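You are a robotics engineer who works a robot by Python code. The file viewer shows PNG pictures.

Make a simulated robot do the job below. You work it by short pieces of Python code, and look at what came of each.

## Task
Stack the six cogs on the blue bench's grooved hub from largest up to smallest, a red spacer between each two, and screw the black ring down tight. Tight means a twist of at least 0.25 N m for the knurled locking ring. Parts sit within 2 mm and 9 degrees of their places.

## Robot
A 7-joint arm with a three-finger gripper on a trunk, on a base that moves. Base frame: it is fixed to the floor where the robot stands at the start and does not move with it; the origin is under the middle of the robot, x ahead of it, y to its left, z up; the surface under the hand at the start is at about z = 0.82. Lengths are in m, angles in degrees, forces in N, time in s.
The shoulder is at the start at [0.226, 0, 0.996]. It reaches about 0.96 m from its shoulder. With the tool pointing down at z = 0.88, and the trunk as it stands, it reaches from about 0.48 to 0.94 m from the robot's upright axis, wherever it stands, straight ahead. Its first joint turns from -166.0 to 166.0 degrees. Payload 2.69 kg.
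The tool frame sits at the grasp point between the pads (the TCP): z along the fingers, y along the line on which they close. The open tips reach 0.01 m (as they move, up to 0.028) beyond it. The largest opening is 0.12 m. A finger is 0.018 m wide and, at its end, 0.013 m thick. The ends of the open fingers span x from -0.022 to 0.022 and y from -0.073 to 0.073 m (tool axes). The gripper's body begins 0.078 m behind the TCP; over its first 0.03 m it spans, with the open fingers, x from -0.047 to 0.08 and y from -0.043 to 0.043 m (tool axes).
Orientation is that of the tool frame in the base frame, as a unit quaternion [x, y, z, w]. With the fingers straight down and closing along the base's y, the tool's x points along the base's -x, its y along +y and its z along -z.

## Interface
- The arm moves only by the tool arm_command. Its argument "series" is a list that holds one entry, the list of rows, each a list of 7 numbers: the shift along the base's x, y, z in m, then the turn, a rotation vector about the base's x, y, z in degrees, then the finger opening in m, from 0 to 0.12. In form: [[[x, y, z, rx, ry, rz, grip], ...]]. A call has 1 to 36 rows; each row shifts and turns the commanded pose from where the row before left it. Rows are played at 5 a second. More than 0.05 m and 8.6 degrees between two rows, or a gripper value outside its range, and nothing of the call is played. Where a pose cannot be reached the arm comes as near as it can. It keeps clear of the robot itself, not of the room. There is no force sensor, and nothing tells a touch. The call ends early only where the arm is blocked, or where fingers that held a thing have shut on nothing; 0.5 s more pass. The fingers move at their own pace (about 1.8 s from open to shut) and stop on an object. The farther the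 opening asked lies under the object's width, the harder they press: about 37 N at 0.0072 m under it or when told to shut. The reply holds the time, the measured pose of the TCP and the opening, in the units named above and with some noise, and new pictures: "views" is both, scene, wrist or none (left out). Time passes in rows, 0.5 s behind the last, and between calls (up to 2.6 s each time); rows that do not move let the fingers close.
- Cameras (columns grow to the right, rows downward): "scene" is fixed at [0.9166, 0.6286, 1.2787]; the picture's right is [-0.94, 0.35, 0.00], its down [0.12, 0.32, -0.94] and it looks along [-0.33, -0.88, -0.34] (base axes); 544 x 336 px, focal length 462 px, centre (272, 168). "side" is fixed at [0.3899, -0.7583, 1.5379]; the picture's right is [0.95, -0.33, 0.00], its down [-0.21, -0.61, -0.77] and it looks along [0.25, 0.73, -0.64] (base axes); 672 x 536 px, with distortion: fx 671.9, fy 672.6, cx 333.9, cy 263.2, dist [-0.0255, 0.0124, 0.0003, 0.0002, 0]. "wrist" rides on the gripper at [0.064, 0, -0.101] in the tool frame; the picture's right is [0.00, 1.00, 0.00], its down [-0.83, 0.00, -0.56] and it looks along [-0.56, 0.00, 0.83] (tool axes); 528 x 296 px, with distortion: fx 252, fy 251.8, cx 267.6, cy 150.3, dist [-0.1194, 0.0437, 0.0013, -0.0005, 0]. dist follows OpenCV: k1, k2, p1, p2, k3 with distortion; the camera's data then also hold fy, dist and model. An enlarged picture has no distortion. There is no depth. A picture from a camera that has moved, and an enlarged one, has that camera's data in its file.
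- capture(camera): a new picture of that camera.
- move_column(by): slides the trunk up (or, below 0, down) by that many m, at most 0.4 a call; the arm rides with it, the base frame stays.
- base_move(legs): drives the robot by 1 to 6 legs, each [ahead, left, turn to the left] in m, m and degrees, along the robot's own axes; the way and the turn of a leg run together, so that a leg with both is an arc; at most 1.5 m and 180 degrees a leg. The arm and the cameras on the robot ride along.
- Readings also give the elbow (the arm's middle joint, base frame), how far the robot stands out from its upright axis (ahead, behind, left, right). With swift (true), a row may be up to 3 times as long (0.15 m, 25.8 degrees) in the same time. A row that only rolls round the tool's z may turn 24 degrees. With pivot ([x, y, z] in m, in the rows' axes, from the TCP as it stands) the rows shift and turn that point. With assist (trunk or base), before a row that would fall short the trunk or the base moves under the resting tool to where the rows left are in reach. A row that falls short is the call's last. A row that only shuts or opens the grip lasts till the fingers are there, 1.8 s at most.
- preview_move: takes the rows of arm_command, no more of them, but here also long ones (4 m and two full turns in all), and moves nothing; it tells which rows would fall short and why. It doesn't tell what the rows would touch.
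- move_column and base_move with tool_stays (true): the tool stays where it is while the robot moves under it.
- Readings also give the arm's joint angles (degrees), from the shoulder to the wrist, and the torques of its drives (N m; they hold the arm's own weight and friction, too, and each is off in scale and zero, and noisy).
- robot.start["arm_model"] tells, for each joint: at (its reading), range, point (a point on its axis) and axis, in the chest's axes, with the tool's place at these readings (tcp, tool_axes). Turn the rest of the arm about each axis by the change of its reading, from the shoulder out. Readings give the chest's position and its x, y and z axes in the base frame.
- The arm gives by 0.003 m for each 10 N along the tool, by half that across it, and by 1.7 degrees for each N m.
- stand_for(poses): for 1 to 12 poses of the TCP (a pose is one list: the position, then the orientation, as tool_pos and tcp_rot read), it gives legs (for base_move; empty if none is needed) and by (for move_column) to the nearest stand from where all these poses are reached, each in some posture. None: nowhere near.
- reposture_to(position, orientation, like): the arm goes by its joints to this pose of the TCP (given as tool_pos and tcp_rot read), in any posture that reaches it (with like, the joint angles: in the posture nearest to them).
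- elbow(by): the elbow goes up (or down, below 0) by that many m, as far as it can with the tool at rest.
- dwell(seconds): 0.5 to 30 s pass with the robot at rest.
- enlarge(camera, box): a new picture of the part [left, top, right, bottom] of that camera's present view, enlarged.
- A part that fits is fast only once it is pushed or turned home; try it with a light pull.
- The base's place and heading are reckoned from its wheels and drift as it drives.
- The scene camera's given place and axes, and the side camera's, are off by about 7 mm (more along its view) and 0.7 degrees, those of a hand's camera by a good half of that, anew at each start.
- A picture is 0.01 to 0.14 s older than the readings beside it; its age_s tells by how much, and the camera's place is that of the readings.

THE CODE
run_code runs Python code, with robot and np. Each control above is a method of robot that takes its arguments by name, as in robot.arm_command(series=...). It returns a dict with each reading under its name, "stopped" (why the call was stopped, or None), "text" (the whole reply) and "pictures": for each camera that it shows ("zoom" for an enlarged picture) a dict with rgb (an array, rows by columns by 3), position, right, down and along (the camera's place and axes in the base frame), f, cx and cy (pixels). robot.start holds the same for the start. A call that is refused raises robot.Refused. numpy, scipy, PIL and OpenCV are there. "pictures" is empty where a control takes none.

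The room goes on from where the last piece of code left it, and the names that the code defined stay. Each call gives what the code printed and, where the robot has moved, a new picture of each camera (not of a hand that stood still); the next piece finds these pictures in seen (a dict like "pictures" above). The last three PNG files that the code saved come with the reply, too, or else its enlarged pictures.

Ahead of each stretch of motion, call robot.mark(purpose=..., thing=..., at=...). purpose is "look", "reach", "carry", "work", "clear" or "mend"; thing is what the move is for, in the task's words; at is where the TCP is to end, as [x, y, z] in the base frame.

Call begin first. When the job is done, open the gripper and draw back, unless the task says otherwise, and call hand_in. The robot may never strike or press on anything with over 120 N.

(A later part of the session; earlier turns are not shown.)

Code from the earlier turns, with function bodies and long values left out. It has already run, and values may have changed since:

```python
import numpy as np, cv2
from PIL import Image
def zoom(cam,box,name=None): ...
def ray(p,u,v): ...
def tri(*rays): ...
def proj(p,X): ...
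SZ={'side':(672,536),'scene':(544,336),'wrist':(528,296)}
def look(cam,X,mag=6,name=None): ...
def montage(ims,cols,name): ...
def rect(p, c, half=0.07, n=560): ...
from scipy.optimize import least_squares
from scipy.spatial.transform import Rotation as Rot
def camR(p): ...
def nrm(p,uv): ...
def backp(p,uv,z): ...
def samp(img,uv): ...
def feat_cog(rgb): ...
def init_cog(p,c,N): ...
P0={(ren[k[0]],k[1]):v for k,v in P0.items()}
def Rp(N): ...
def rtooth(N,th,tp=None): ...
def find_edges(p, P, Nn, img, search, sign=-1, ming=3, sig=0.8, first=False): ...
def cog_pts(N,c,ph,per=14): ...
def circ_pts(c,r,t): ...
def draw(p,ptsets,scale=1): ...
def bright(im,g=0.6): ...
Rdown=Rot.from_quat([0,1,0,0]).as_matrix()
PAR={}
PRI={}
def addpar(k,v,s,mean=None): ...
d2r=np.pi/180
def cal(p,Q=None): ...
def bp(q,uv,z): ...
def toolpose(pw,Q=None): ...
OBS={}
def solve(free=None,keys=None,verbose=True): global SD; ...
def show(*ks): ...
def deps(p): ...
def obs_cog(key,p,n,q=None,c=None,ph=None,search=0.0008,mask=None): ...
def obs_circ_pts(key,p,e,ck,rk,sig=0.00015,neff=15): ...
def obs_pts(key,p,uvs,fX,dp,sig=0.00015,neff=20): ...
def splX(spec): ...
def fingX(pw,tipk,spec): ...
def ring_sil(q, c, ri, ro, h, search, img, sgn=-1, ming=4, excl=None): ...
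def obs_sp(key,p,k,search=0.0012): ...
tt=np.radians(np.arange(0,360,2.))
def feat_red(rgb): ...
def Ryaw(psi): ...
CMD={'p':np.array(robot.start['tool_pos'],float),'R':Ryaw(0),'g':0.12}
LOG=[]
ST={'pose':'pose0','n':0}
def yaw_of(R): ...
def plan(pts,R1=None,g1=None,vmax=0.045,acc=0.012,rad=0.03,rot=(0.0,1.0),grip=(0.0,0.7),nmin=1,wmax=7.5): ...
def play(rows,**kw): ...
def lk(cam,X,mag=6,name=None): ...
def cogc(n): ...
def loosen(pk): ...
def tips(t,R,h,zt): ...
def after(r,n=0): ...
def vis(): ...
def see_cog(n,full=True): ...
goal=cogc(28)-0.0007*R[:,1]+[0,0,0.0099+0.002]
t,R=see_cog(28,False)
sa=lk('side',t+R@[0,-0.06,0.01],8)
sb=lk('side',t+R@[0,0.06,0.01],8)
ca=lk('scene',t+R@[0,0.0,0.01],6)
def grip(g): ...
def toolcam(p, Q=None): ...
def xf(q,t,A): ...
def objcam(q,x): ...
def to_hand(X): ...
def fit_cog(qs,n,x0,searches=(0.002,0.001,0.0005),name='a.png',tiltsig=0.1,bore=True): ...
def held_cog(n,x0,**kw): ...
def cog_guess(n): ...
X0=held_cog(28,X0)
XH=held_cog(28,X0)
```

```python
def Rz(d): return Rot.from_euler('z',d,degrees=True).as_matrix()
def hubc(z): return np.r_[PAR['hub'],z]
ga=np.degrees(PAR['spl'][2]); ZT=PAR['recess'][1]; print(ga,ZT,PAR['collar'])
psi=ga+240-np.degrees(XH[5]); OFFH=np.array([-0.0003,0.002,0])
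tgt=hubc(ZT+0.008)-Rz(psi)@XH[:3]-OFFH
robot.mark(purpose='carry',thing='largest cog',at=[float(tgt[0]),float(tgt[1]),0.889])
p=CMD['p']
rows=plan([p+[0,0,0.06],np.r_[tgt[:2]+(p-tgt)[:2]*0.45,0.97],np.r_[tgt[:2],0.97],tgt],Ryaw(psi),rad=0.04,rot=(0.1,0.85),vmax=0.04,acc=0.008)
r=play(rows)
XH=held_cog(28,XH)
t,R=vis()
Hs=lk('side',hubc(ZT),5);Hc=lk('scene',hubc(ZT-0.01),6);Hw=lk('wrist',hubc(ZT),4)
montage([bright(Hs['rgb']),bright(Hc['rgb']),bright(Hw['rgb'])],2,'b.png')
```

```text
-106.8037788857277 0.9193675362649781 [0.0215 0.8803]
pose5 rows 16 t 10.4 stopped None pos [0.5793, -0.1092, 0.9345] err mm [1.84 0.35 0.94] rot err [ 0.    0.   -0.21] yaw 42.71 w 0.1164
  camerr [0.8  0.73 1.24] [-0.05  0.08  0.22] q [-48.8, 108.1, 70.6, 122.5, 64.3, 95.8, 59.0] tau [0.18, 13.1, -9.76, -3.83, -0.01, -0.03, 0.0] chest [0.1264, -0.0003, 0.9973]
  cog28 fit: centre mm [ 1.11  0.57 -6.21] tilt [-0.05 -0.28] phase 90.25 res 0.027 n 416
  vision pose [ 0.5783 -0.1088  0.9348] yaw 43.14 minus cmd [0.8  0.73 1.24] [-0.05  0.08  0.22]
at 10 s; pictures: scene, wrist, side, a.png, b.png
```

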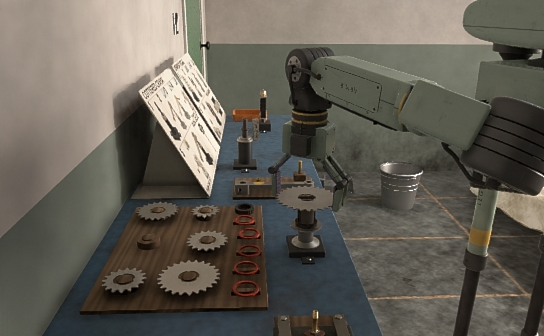

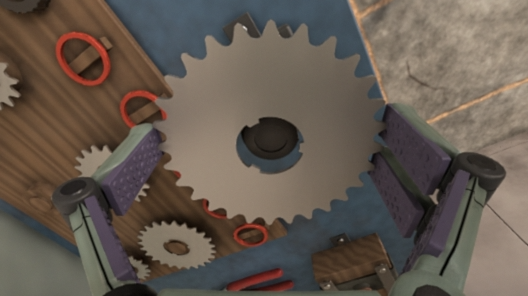

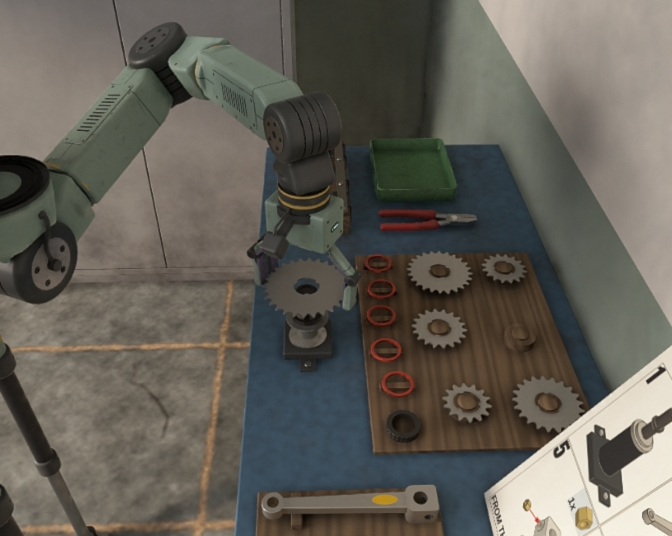

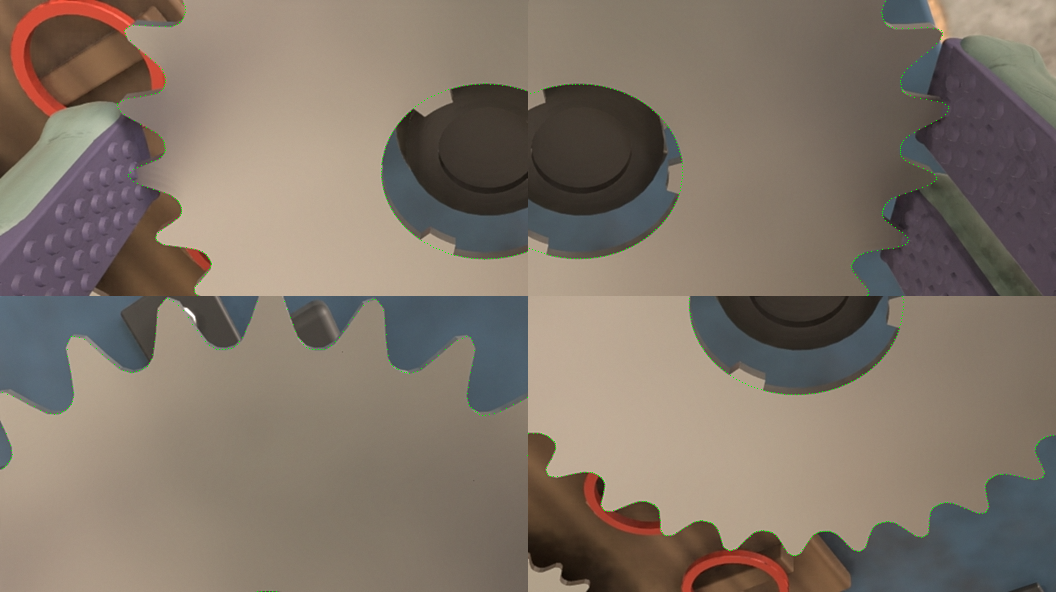

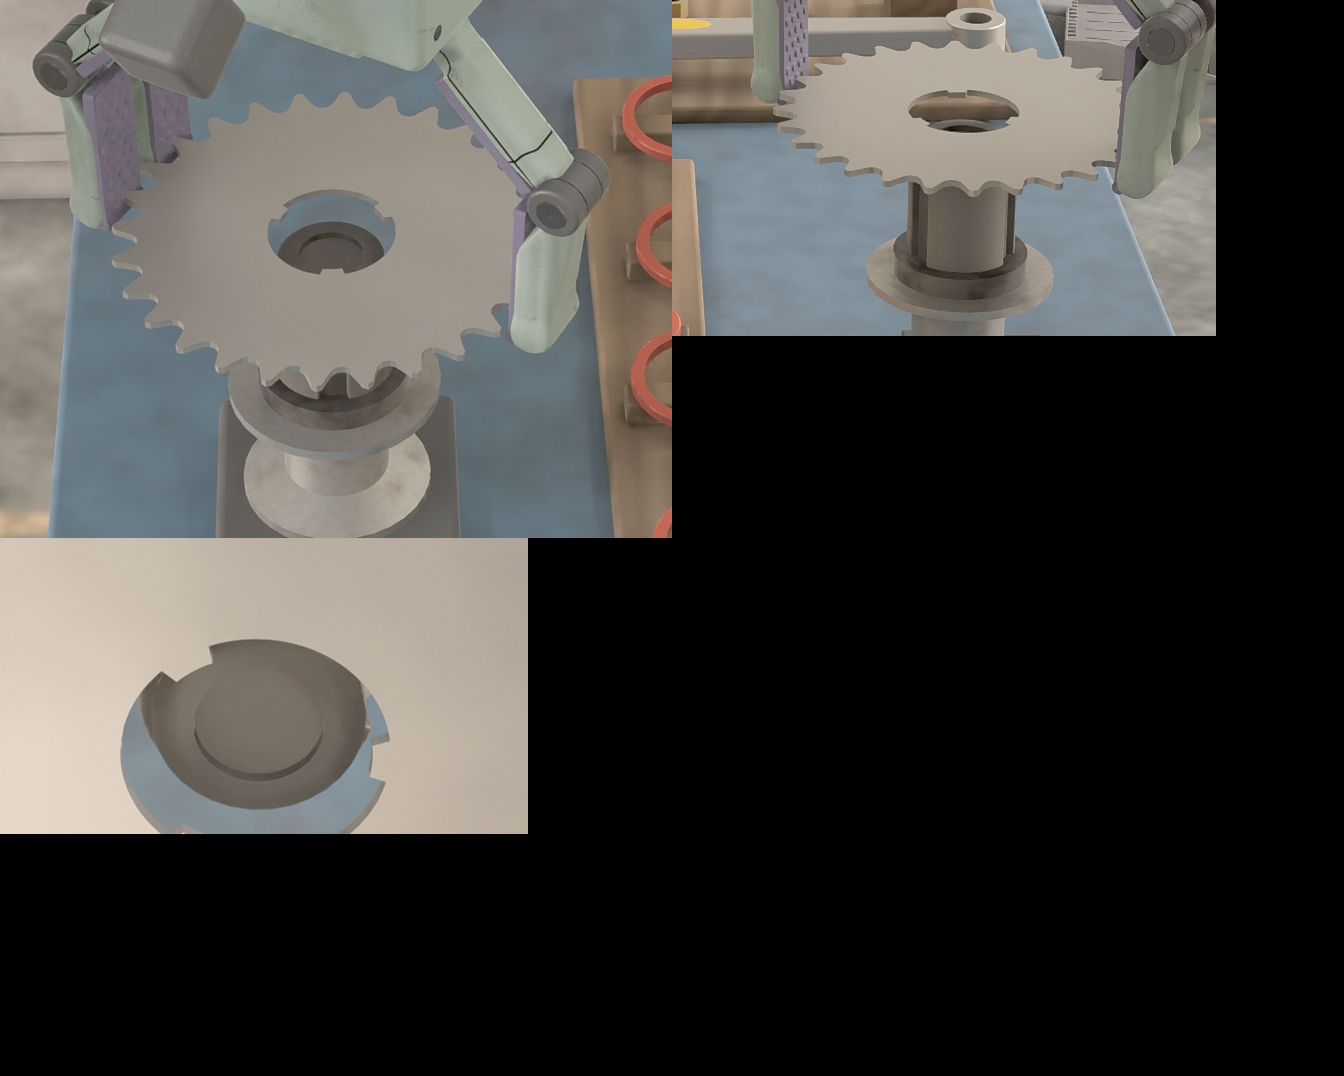

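```python
def obs_circ(key,p,rk,search=0.0005,sel=None,ming=1.5,neff=15):
    q=cal(p); t=np.radians(np.arange(0,360,3.)); c=hubc(PAR[rk][1]); v=(q['position']-c)[:2]; v/=np.linalg.norm(v); cs=np.cos(t)*v[0]+np.sin(t)*v[1]
    if sel is not None: t=t[(cs>=sel[0])&(cs<=sel[1])]
    P,Nn=circ_pts(c,PAR[rk][0],t); e,ok=find_edges(q,P,Nn,p['rgb'],search,0,ming)
    obs_circ_pts(key,p,e[ok],'hub',rk,0.0001,neff); return e[ok]
ims=[]
for cam in SZ:
    p=P0['hub',cam]; E=[obs_circ(('recess',cam,0),p,'recess',sel=(-1,-0.1)),obs_circ(('flange',cam,0),p,'flange',sel=(-0.6,0.0)),obs_circ(('collar',cam,0),p,'collar',sel=(-0.4,0.0)),obs_circ(('flange',cam,'0b'),p,'flange',sel=(0.5,1)),obs_circ(('collar',cam,'0b'),p,'collar',sel=(0.3,1))]
    ims.append(draw(dict(rgb=bright(p['rgb'])),[(e,(0,255,0)) for e in E]))
solve(verbose=False);show('hub','recess','collar','flange','spl')
montage(ims,2,'c.png')
def hand2world(x,t,R):
    A=R@Rdown.T; nz=A@Rot.from_rotvec([x[3],x[4],0]).as_matrix()[:,2]
    return np.r_[t+A@x[:3],-nz[1],nz[0],x[5]+np.radians(yaw_of(R))]
def world_cog(n,x0,name='b.png'):
    mag=min(6,4.8*28/n)
    return fit_cog([cal(lk('side',x0[:3],mag)),cal(lk('scene',x0[:3],6))],n,x0,name=name)
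t,R=toolpose(ST['pw']); XW=world_cog(28,hand2world(XH,t,R))
print('cog - hub',((XW[:3]-hubc(PAR['recess'][1]))*1000).round(2),'phase err',(np.degrees(XW[5]-PAR['spl'][2])+60)%120-60)
def set_pose_from(xh,xw):
    k=ST['pose']
    def fn(e):
        PAR[k][:]=e; t,R=toolpose(ST['pw']); d=hand2world(xh,t,R)-xw
        return np.r_[d[:3]/1e-4,d[3:5]/0.002,d[5]/0.002,e/PRI[k][1]]
    PAR[k][:]=least_squares(fn,PAR[k].copy(),x_scale=[.001]*3+[.003]*3).x
set_pose_from(XH,XW); t,R=vis()
def hub_in_wrist(name='a.png'):
    p=lk('wrist',hubc(PAR['recess'][1]),4); q=cal(p); rr,z=PAR['recess']; c=hubc(z)
    for s in (0.001,0.0004):
        t=np.radians(np.arange(0,360,2.)); v=(q['position']-c)[:2]; v/=np.linalg.norm(v); t=t[np.cos(t)*v[0]+np.sin(t)*v[1]<-0.15]
        P,Nn=circ_pts(c,rr,t); e,ok=find_edges(q,P,Nn,p['rgb'].mean(2),s,1,0.7); X=bp(q,e[ok],z)[:,:2]
        o=least_squares(lambda a:np.r_[(np.hypot(*(X-a[:2]).T)-a[2])*1000],np.r_[c[:2],rr],loss='cauchy',f_scale=0.1,x_scale=.001); c=np.r_[o.x[:2],z]; rr=o.x[2]
    print('  hub seen by wrist minus model',((c-hubc(z))*1000).round(2),'r',round(rr*1000,2),ok.sum())
    ga=PAR['spl'][2]; ts=np.concatenate([ga+k*2*np.pi/3+np.linspace(PAR['spl'][3],2*np.pi/3-PAR['spl'][3],30) for k in range(3)])
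    Image.fromarray(draw(dict(rgb=bright(p['rgb'])),[(proj(q,circ_pts(hubc(z),PAR['recess'][0],tt)[0]),(0,255,0)),(e[ok],(255,0,0)),(proj(q,circ_pts(hubc(PAR['spl'][1]),0.0171,ts)[0]),(255,255,0))],2)).save(name)
    return c
hub_in_wrist()
```

```text
hub [ 577.64 -106.78] +- [0.54 0.52]
recess [  8.86 919.74] +- [0.04 0.65]
collar [ 21.44 880.24] +- [0.02 0.66]
flange [ 29.96 873.21] +- [0.03 0.66]
spl [   16.98   912.37 -1867.96   261.62] +- [0.09 0.66 4.46 4.16]
  cog28 fit: centre mm [ 577.87 -107.38  928.3 ] tilt [ 0.09 -0.09] phase 133.27 res 0.055 n 649
cog - hub [ 0.23 -0.6   8.56] phase err 0.2941532484877598
  vision pose [ 0.5775 -0.1086  0.9345] yaw 43.05 minus cmd [0.01 0.99 0.96] [-0.06  0.13  0.13]
  hub seen by wrist minus model [-0.12 -0.23  0.  ] r 8.95 81
at 10 s; pictures: c.png, b.png, a.png
```

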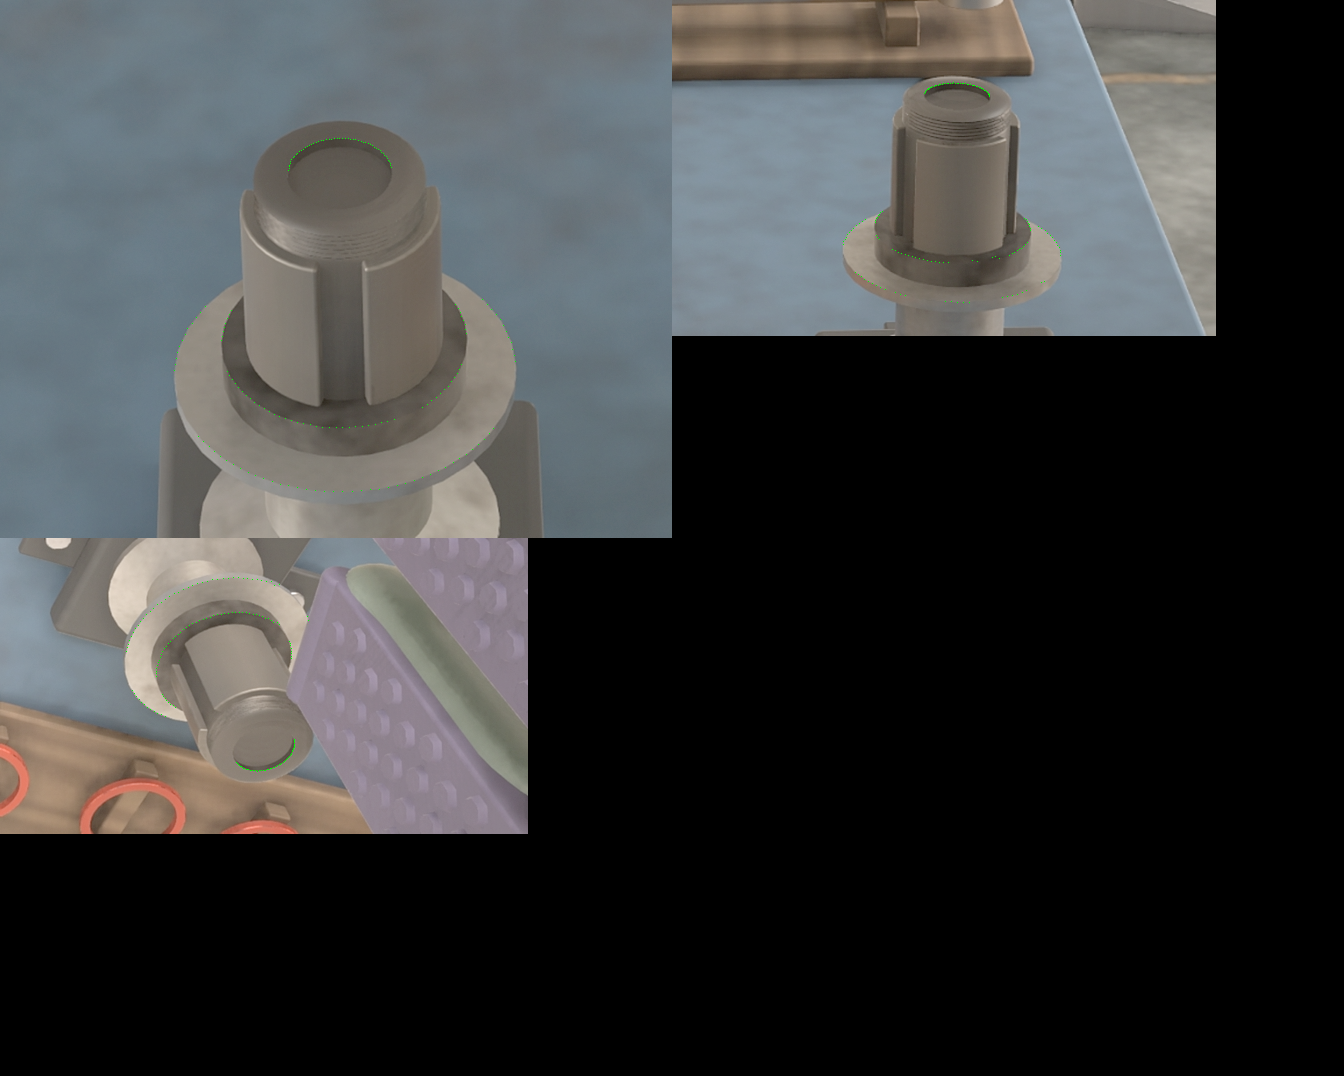

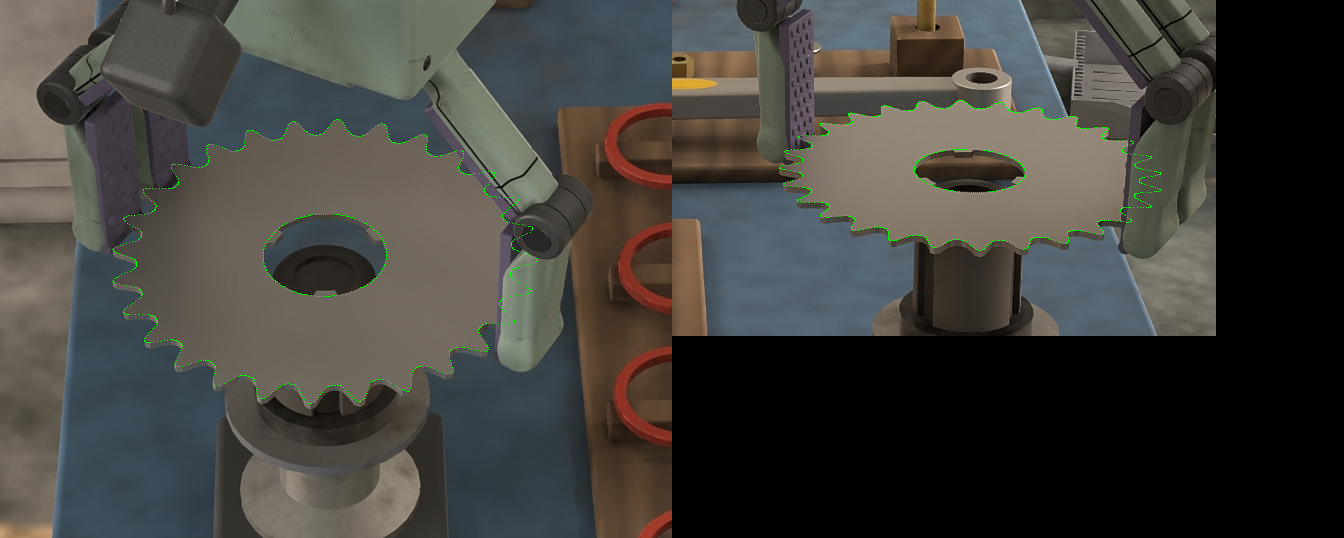

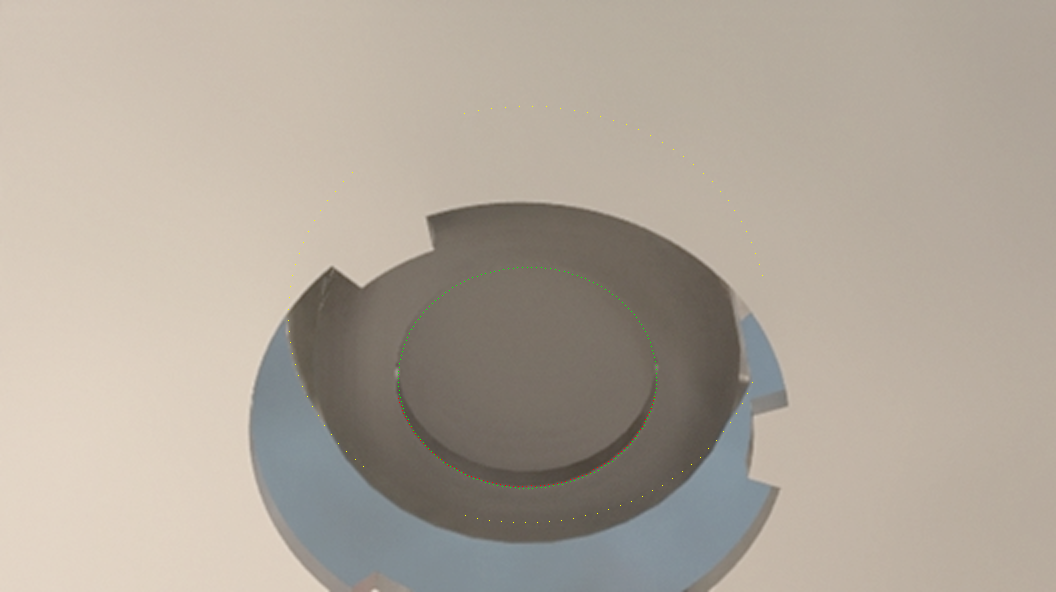

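```python
def check_cog(n):
    global XH,XW,t,R
    XH=held_cog(n,XH,name=None); t,R=toolpose(ST['pw']); XW=world_cog(n,hand2world(XH,t,R))
    ph=(np.degrees(XW[5]-PAR['spl'][2])+60)%120-60
    print('  cog - hub',((XW[:2]-PAR['hub'])*1000).round(2),'top above collar %.2f'%((XW[2]-PAR['collar'][1])*1000),'phase err %.2f'%ph)
    set_pose_from(XH,XW); t,R=vis(); return ph
r=play(plan([CMD['p']+[-0.0003,0.0005,-0.004],CMD['p']+[-0.0003,0.0005,-0.0128]],acc=0.004))
check_cog(28); hub_in_wrist()
```

```text
pose6 rows 4 t 11.5 stopped None pos [0.5774, -0.1084, 0.923] err mm [0.24 0.65 2.24] rot err [ 0.    0.   -0.21] yaw 42.71 w 0.1164
  camerr [ 1.67 -0.04  1.26] [-0.13  0.1   0.09] q [-49.0, 107.2, 71.9, 123.7, 65.7, 94.8, 58.8] tau [-0.12, 12.89, -9.4, -3.91, 0.09, 0.17, 0.02] chest [0.1263, -0.0003, 0.9973]
  cog28 fit: centre mm [ 0.78  0.55 -5.82] tilt [-0.02 -0.26] phase 90.27 res 0.027 n 415
  cog28 fit: centre mm [ 577.35 -106.49  915.7 ] tilt [ 0.07 -0.1 ] phase 133.24 res 0.056 n 658
  cog - hub [-0.29  0.29] top above collar 35.46 phase err 0.27
  vision pose [ 0.5772 -0.1074  0.9215] yaw 42.98 minus cmd [0.03 1.62 0.77] [-0.1   0.11  0.07]
  hub seen by wrist minus model [-0.01 -0.1   0.  ] r 8.92 81
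at 12 s; pictures: scene, wrist, side, b.png, a.png
```

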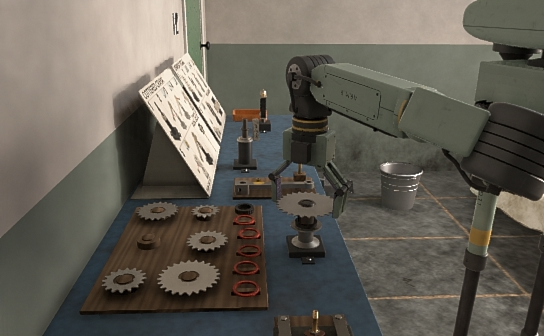

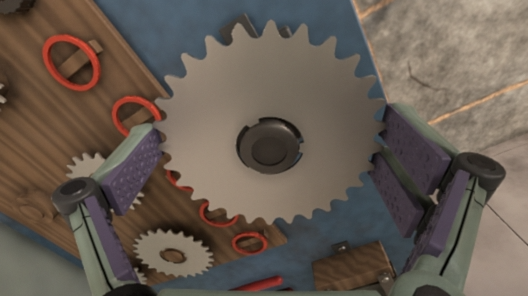

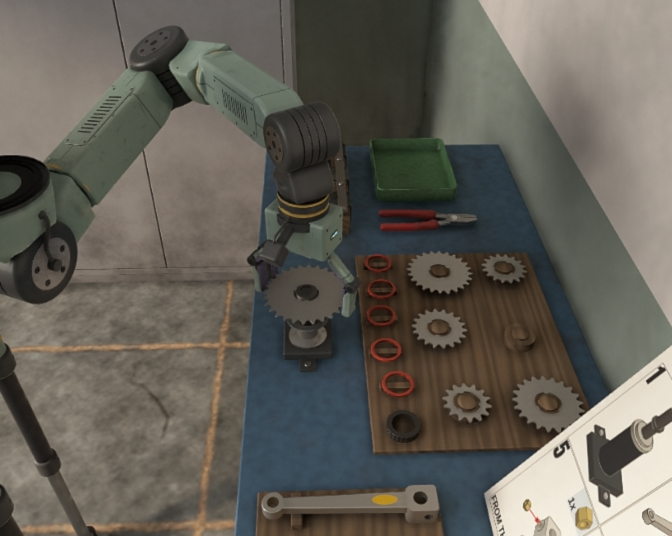

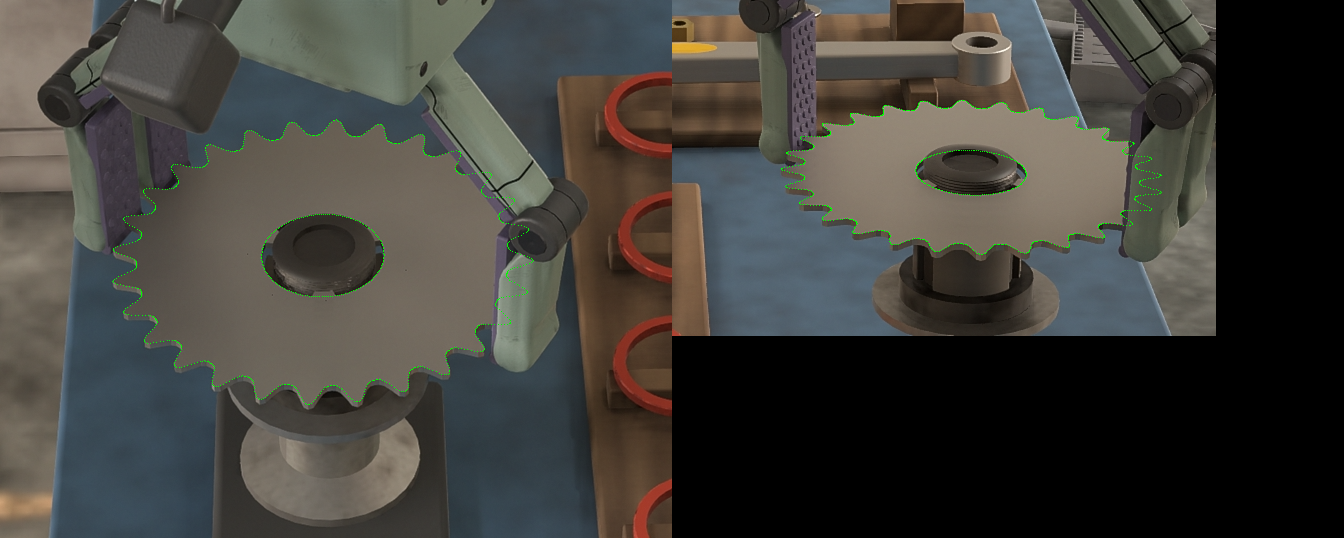

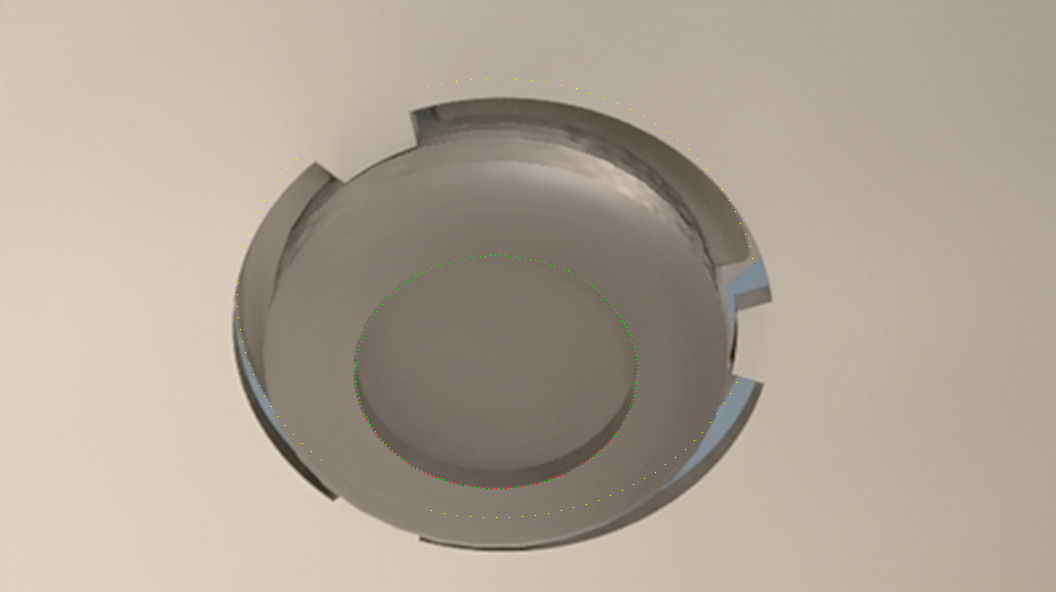

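```python
z0=XW[2];h0=XH.copy()
r=play(plan([CMD['p']+[0.00025,-0.0003,-0.0005],CMD['p']+[0.00025,-0.0003,-0.005]],acc=0.002))
check_cog(28)
if z0-XW[2]>0.0038 and abs(XH[2]-h0[2])<0.0005:
    dz=PAR['collar'][1]+0.002-XW[2]
    r=play(plan([CMD['p']+np.r_[0.5*(PAR['hub']-XW[:2]),dz]],acc=0.004,vmax=0.008))
    check_cog(28)
```

```text
pose7 rows 4 t 12.6 stopped None pos [0.5794, -0.1082, 0.9166] err mm [1.99 1.15 0.84] rot err [-0.04  0.11 -0.21] yaw 42.71 w 0.1164
  camerr [ 1.43  2.1  -0.65] [-0.21  0.17  0.04] q [-49.0, 106.9, 72.6, 124.1, 66.3, 94.3, 58.7] tau [0.0, 13.26, -9.68, -3.63, 0.03, 0.02, -0.01] chest [0.1264, -0.0003, 0.9973]
  cog28 fit: centre mm [ 0.75  0.56 -5.82] tilt [-0.03 -0.29] phase 90.26 res 0.032 n 407
  cog28 fit: centre mm [ 577.52 -106.59  909.86] tilt [ 0.07 -0.08] phase 133.23 res 0.058 n 641
  cog - hub [-0.12  0.19] top above collar 29.62 phase err 0.25
  vision pose [ 0.5774 -0.1075  0.9157] yaw 42.97 minus cmd [-0.01  1.85 -0.08] [-0.13  0.16  0.05]
pose8 rows 6 t 14.1 stopped None pos [0.5779, -0.1091, 0.8892] err mm [0.43 0.34 1.06] rot err [-0.04  0.11 -0.21] yaw 42.71 w 0.1164
  camerr [ 0.63  0.9  -1.26] [-0.16  0.13  0.07] q [-49.0, 105.1, 75.9, 126.0, 69.6, 92.2, 58.0] tau [-0.14, 12.94, -9.17, -3.06, -0.24, 0.15, 0.1] chest [0.1263, -0.0003, 0.9974]
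  cog28 fit: centre mm [ 0.72  0.56 -5.81] tilt [-0.04 -0.24] phase 90.26 res 0.038 n 385
  cog28 fit: centre mm [ 577.42 -106.64  882.14] tilt [-0.03 -0.01] phase 133.21 res 0.085 n 615
  cog - hub [-0.22  0.14] top above collar 1.90 phase err 0.23
  vision pose [ 0.5773 -0.1075  0.8879] yaw 42.96 minus cmd [-0.16  1.91 -0.19] [-0.17  0.17  0.04]
at 14 s; pictures: scene, wrist, side, b.png
```

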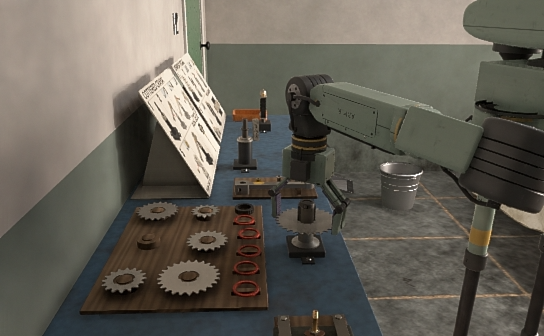

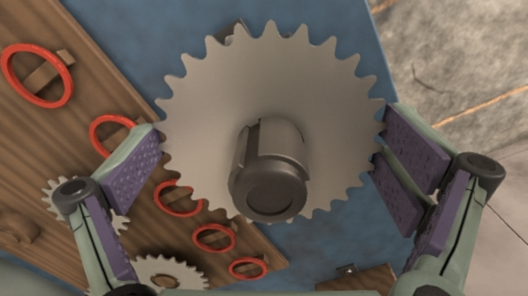

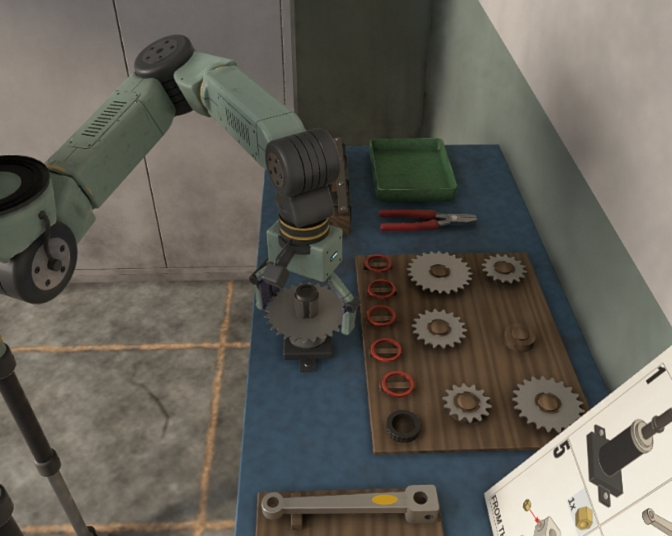

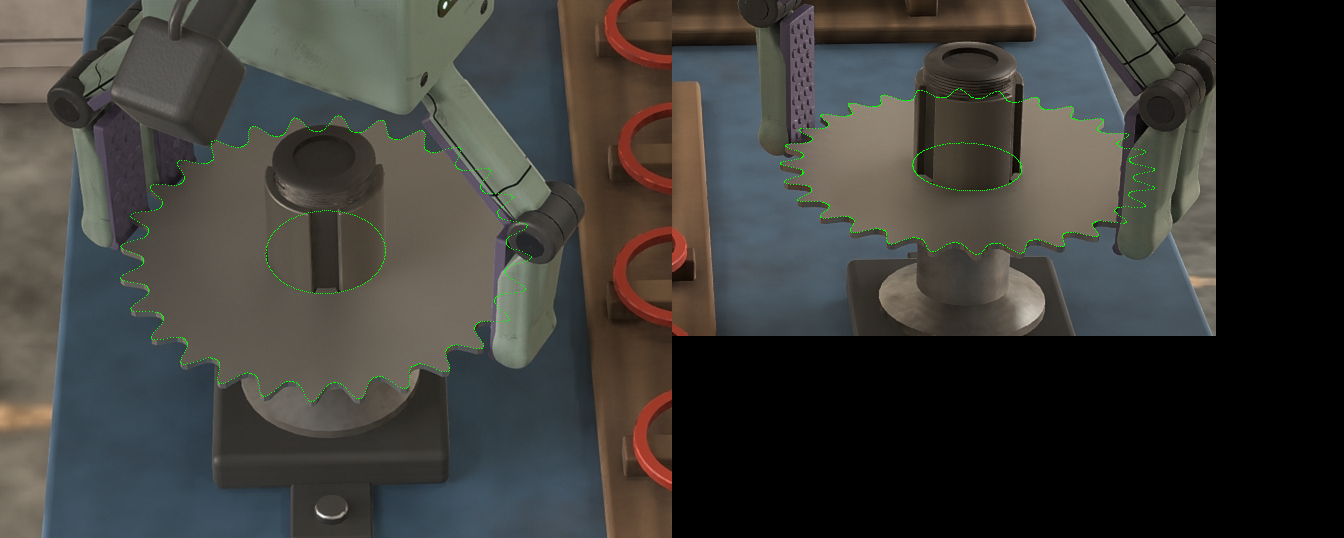

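```python
SEAT={28:XW.copy()}
def spc(k): return np.r_[PAR[k],PAR['sp'][2]]
robot.mark(purpose='clear',thing='largest cog',at=[float(v) for v in CMD['p']+[0,0,0.012]])
r=play([[0,0,0,0,0,0,0.12],[0,0,0.002,0,0,0,0.12],[0,0,0.004,0,0,0,0.12],[0,0,0.006,0,0,0,0.12]])
x=world_cog(28,SEAT[28]); print((x[2]-PAR['collar'][1])*1000)
if abs(x[2]-SEAT[28][2])<0.0006:
    SEAT[28]=x
    tgt=np.r_[PAR['s1']-[-0.0003,0.002],0.876]; p=CMD['p']
    robot.mark(purpose='reach',thing='red spacer',at=[float(tgt[0]),float(tgt[1]),0.86])
    r=play(plan([np.r_[p[:2],0.962],np.r_[tgt[:2],0.945],tgt],Ryaw(15),0.052,rad=0.035,rot=(0.2,0.85),grip=(0.35,0.95),acc=0.01))
    t,R=vis()
    montage([lk('wrist',t+R@[0,0,0.03],2.6)['rgb'],lk('side',t+R@[0,0,0.03],8)['rgb'],lk('scene',t+R@[0,0,0.03],7)['rgb']],2,'a.png')
```

```text
pose9 rows 4 t 15.4 stopped None pos [0.5778, -0.1094, 0.9018] err mm [0.33 0.04 1.66] rot err [-0.11 -0.04 -0.21] yaw 42.71 w 0.1199
  camerr [0.55 1.21 0.35] [-0.23  0.04  0.11] q [-49.0, 105.9, 74.4, 125.2, 68.2, 93.1, 58.2] tau [-0.04, 13.07, -9.23, -3.72, -0.06, 0.08, 0.07] chest [0.1262, -0.0003, 0.9974]
  cog28 fit: centre mm [ 577.39 -106.67  882.14] tilt [-0.01 -0.  ] phase 133.22 res 0.076 n 638
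1.902168436041407
pose10 rows 12 t 18.1 stopped None pos [0.7342, 0.0065, 0.8769] err mm [0.9  0.87 0.9 ] rot err [ 0.08  0.24 -0.18] yaw 14.82 w 0.0522
  camerr [ 1.26  1.55 -0.87] [ 0.13  0.38 -0.01] q [-51.1, 99.7, 81.4, 98.9, 79.0, 97.1, 116.0] tau [-0.29, 17.42, -10.93, -1.4, 0.05, -0.1, 0.02] chest [0.1263, -0.0003, 0.9977]
  vision pose [0.7346 0.0072 0.8751] yaw 14.99 minus cmd [ 1.26  1.55 -0.87] [ 0.13  0.38 -0.01]
at 18 s; pictures: scene, wrist, side, b.png, a.png
```

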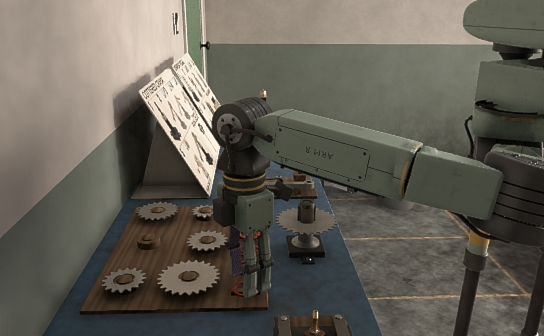

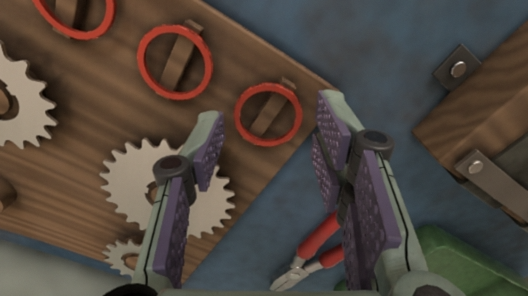

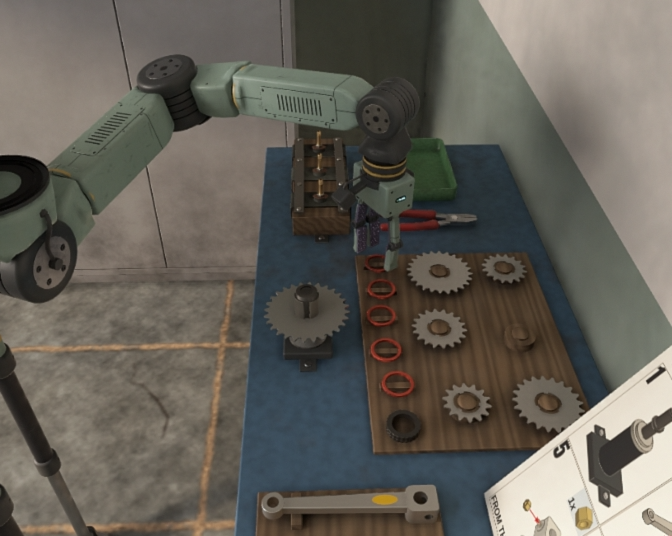

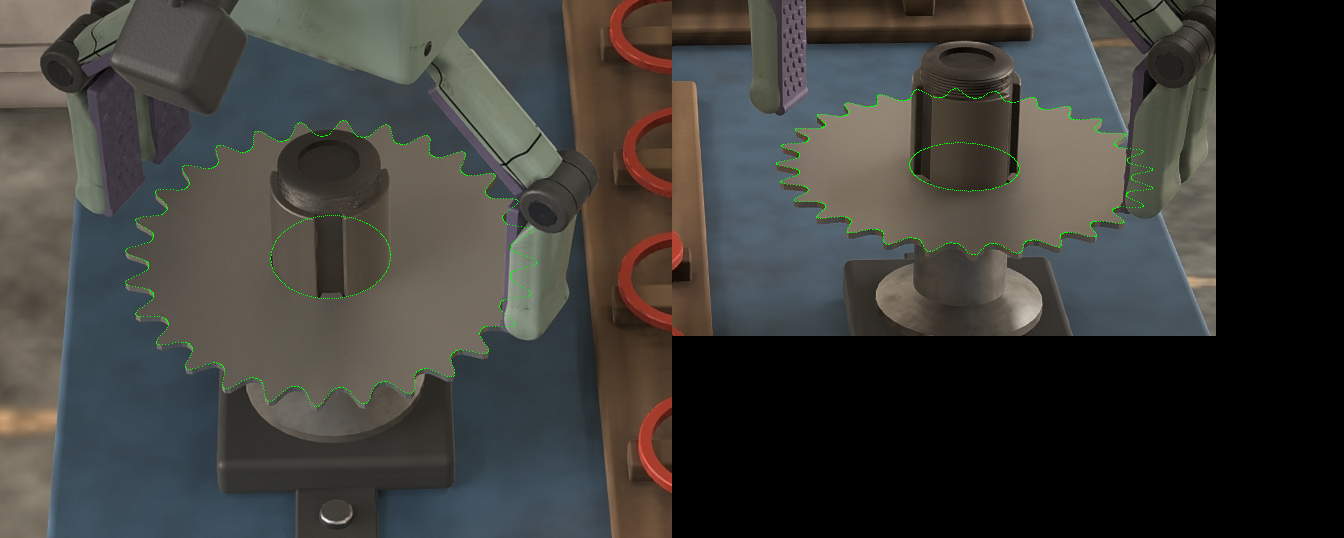

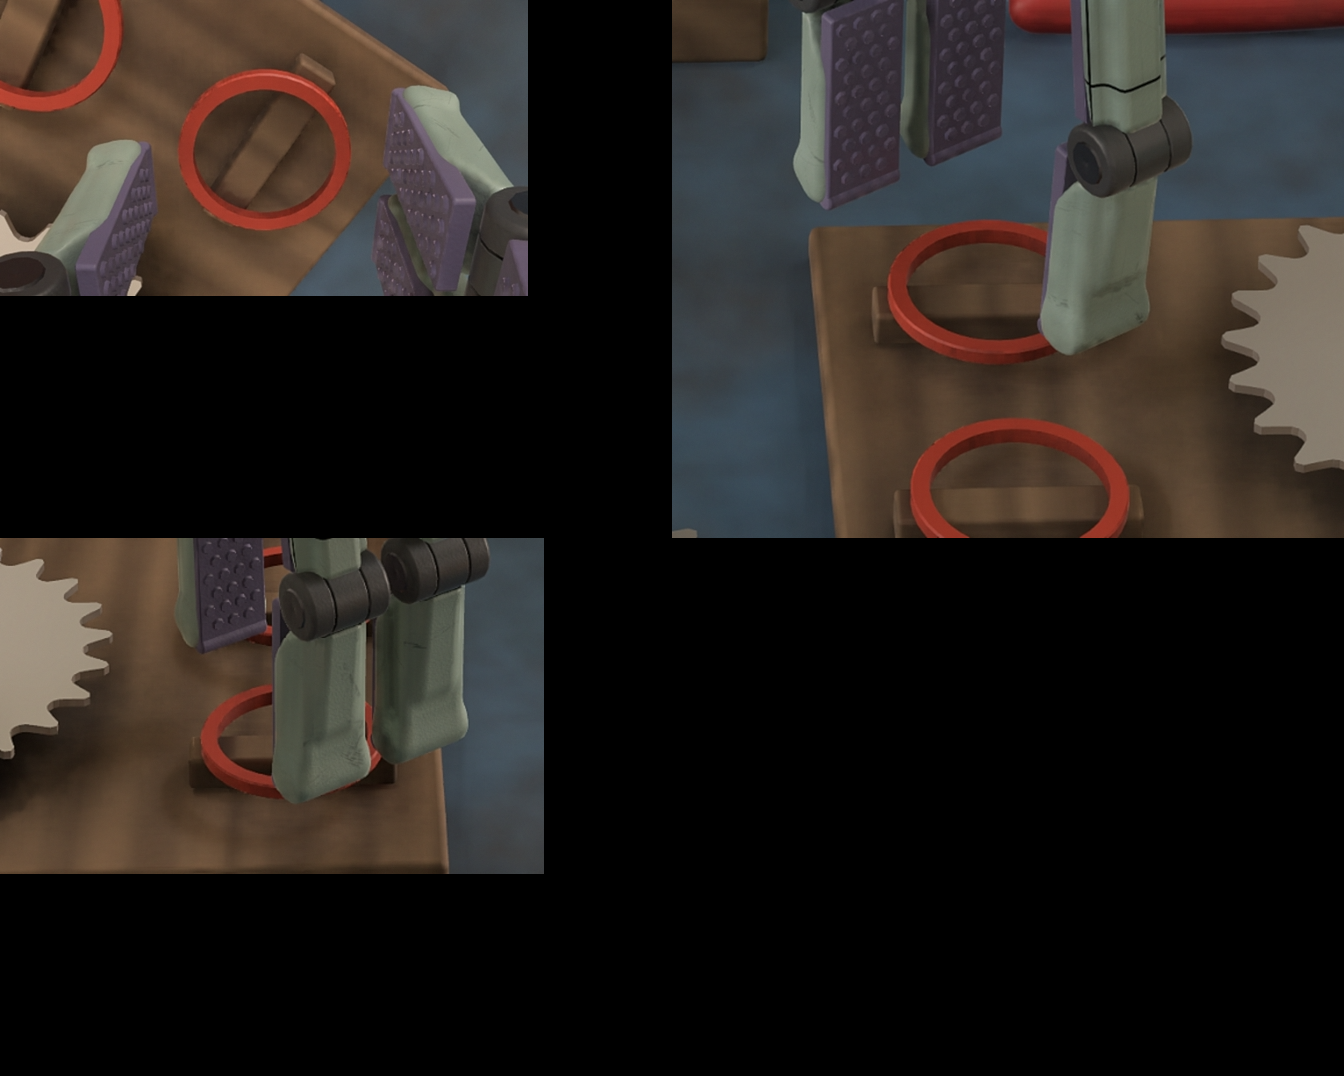

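```python
def see_parts(sps=(),cogs=(),full=False):
    k=ST['n']; PS={s:lk('wrist',spc(s),3.5) for s in sps}; PC={n:lk('wrist',cogc(n),2.5) for n in cogs}
    for s_ in (0.003,0.0015,0.0006):
        for s,p in PS.items(): obs_sp((s,'wrist',k),p,s,s_)
        for n,p in PC.items(): obs_cog((n,'wrist',k),p,n,search=s_)
        solve([ST['pose']],verbose=s_<0.001)
    if full: solve(verbose=False)
    return vis()
tq,Rq=t.copy(),R.copy()
sa=lk('side',tq+Rq@[0,0,0.03],8);ca=lk('scene',tq+Rq@[0,0,0.03],7)
t,R=see_parts(['s1','s2'],[24,18])
addpar('tip52',[0.0261,0.026],[0.0002,0.01]); pw=ST['pw']
obs_pts(('sR',10),sa,[(827-672,210),(899-672,180),(931-672,167),(1001-672,136)],fingX(pw,'tip52',[('R1','bp'),('R1','bm'),('R2','bp'),('R2','bm')]),['fing','tip52',ST['pose']],0.0003)
obs_pts(('cL',10),ca,[(201,654-538),(266,640-538)],fingX(pw,'tip52',[('L','bm'),('L','bp')]),['fing','tip52',ST['pose']],0.0003)
solve(['tip52'],verbose=False);show('tip52');print(OBS['sR',10][0](PAR)*1000,OBS['cL',10][0](PAR)*1000)
print('spacer in hand',to_hand(spc('s1'))*1000)
def tipview(h,zt,name='a.png'):
    t,R=toolpose(ST['pw']); PAR['tmp']=np.array([h,zt]); X=fingX(ST['pw'],'tmp',[(f,k) for f in('L','R1','R2') for k in('cn','cf','tf')])(PAR); del PAR['tmp']
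    ims=[]
    for s,x in((-1,0),(1,0.012)):
        p=lk('wrist',t+R@[x,s*h,zt],6); im=bright(cv2.resize(p['rgb'],None,fx=2,fy=2,interpolation=cv2.INTER_CUBIC))
        for u,v in proj(cal(p),X)*2: cv2.drawMarker(im,(int(u),int(v)),(255,255,0),cv2.MARKER_CROSS,7)
        ims.append(im[:,228:828])
    montage(ims,2,name)
tipview(*PAR['tip52'])
```

```text
iters 1 {"('s1', 'wrist', 10)": 0.7, "('s2', 'wrist', 10)": 0.6, "(24, 'wrist', 10)": 0.3, "(18, 'wrist', 10)": 0.2}
  vision pose [0.7332 0.0082 0.8758] yaw 14.93 minus cmd [-0.14  2.58 -0.2 ] [ 0.1   0.24 -0.07]
tip52 [26.16 27.38] +- [0.16 0.21]
[ 0.7444  0.0118 -0.1363  0.2666  0.6638 -0.1952 -0.0987  0.3885] [ 0.4686 -0.1524 -0.2913 -2.1694]
spacer in hand [ -0.1643  -0.6244 -37.8932]
at 18 s; pictures: a.png
```

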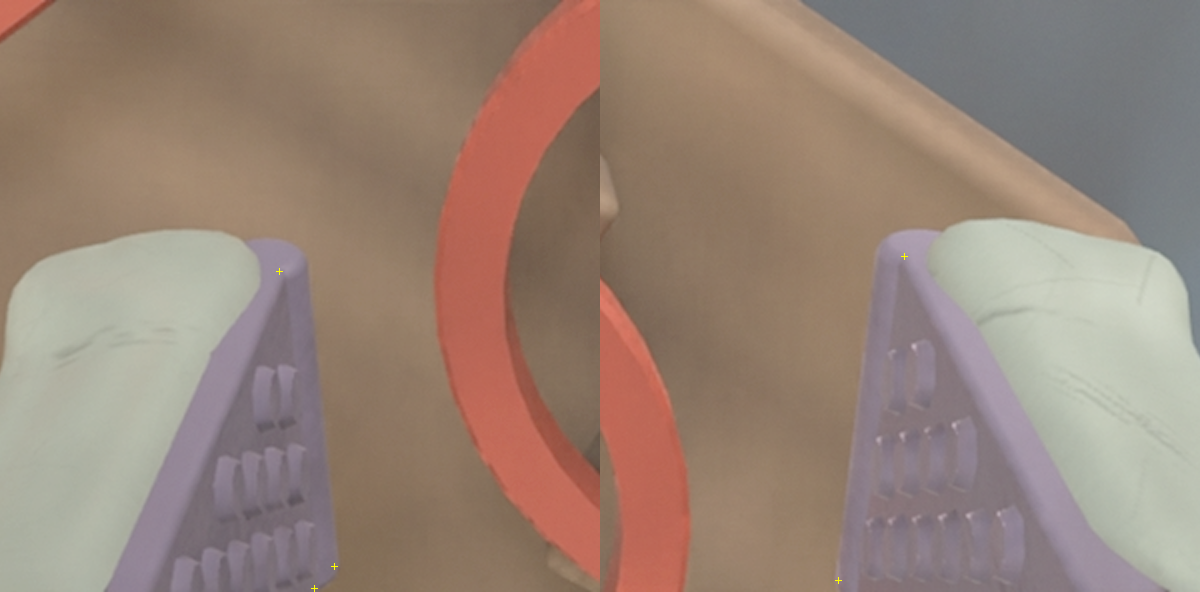

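```python
def fit_sp(qs,x0,searches=(0.002,0.001,0.0005),name='a.png',inner=True,tiltsig=0.05,free=False):
    x=np.array(x0[:5],float); ri,ro,h=SPD
    for s in searches:
        E=[[a for a in ring_sil(objcam(q,x),np.zeros(3),ri,ro,h,s,feat_red(q['rgb'])) if inner or a[1]] for q in qs]
        def fn(y):
            out=[]; b=y[5:]
            for i,(q,Eq) in enumerate(zip(qs,E)):
                qo=objcam(q,y)
                for e,o,top in Eq:
                    if not len(e): continue
                    X=bp(qo,e,0 if top else -h); rr=np.hypot(X[:,0],X[:,1]); n=np.c_[X[:,:2]/rr[:,None],0*rr]
                    v=qo['position']-X; v/=np.linalg.norm(v,axis=1)[:,None]; m=np.cross(v,np.cross([0,0,1.],n)); k=np.abs(np.sum(m*n,1))/np.linalg.norm(m,axis=1)
                    out.append((rr-(ro if o else ri))*k*1000-(b[i] if o else -b[i]))
            return np.r_[np.concatenate(out),y[3:5]/tiltsig*0.1,b*0.3]
        o=least_squares(fn,np.r_[x,np.zeros(len(qs))],loss='cauchy',f_scale=s*200,x_scale=[.001]*3+[.05]*2+[1]*len(qs)); x=o.x[:5]
    print(f'  spacer fit: centre mm {(x[:3]*1000).round(2)} tilt {np.degrees(x[3:5]).round(2)} bias {o.x[5:].round(2)} res {np.median(np.abs(o.fun)):.3f} n {len(o.fun)}')
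    if name: montage([draw(q,[(proj(objcam(q,x),circ_pts([0,0,0],r_,tt)[0]),(0,255,0)) for r_ in (ri,ro)]) for q in qs],2,name)
    return np.r_[x,0]
SPD=(0.01755,0.0208,0.0034)
def held_sp(x0,**kw):
    t,R=toolpose(ST['pw']); c=t+R@Rdown.T@x0[:3]; ST['W']=[lk('wrist',c,3.6)]
    return fit_sp([toolcam(ST['W'][0])],x0,**kw)
# spacer dimensions from the calibrated wrist views
for k in ['s1','s2']:
    p=lk('wrist',spc(k),3.6);q=cal(p);c=spc(k)
    for img in (feat_red(p['rgb']),p['rgb'][...,0].astype(float)-1.3*p['rgb'][...,1]):
        E=ring_sil(q,c,*SPD,0.0006,img)
        o=least_squares(lambda a:np.concatenate([np.hypot(*(bp(q,e,c[2] if top else c[2]-a[4])[:,:2]-a[:2]).T)-(a[3] if o else a[2]) for e,o,top in E])*1000,np.r_[c[:2],SPD],loss='cauchy',f_scale=.1,x_scale=.001)
        print(k,(o.x[:2]-c[:2])*1000,o.x[2:]*1000)
XH=held_sp(np.r_[to_hand(spc('s1')),0,0])
d=R@Rdown.T@(to_hand(spc('s1'))-[0,0.0002,-0.0233])
r=play(plan([CMD['p']+d],acc=0.005))
t,R=see_parts(['s1','s2'],[24]);print('spacer in hand',to_hand(spc('s1'))*1000)
XH=held_sp(np.r_[to_hand(spc('s1')),0,0])
```

```text
s1 [-0.1994 -0.073 ] [17.2041 21.0816  2.7412]
s1 [-0.1837 -0.104 ] [17.3055 21.0175  2.8869]
s2 [-0.038   0.1034] [17.2781 21.0515  2.835 ]
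s2 [-0.0201  0.0994] [17.3492 21.0123  2.9752]
  spacer fit: centre mm [ -0.46  -0.65 -37.27] tilt [-0.04  0.64] bias [0.16] res 0.071 n 209
pose11 rows 4 t 19.2 stopped None pos [0.7341, 0.0058, 0.8617] err mm [0.81 0.98 0.29] rot err [ 0.21  0.14 -0.18] yaw 14.82 w 0.0522
  camerr [-0.04  1.94 -0.78] [0.19 0.31 0.06] q [-51.1, 98.7, 82.6, 99.7, 80.2, 96.0, 115.7] tau [-0.27, 17.04, -11.0, -1.25, 0.04, -0.07, 0.02] chest [0.1263, -0.0003, 0.9977]
iters 0 {"('s1', 'wrist', 11)": 0.7, "('s2', 'wrist', 11)": 0.6, "(24, 'wrist', 11)": 0.3}
  vision pose [0.733  0.0073 0.8608] yaw 14.91 minus cmd [-0.27  2.47 -0.57] [ 0.22  0.24 -0.09]
spacer in hand [  0.1363   0.2298 -22.9354]
  spacer fit: centre mm [ -0.01   0.2  -22.85] tilt [-0.49  0.26] bias [0.19] res 0.059 n 205
at 19 s; pictures: scene, wrist, side, a.png
```

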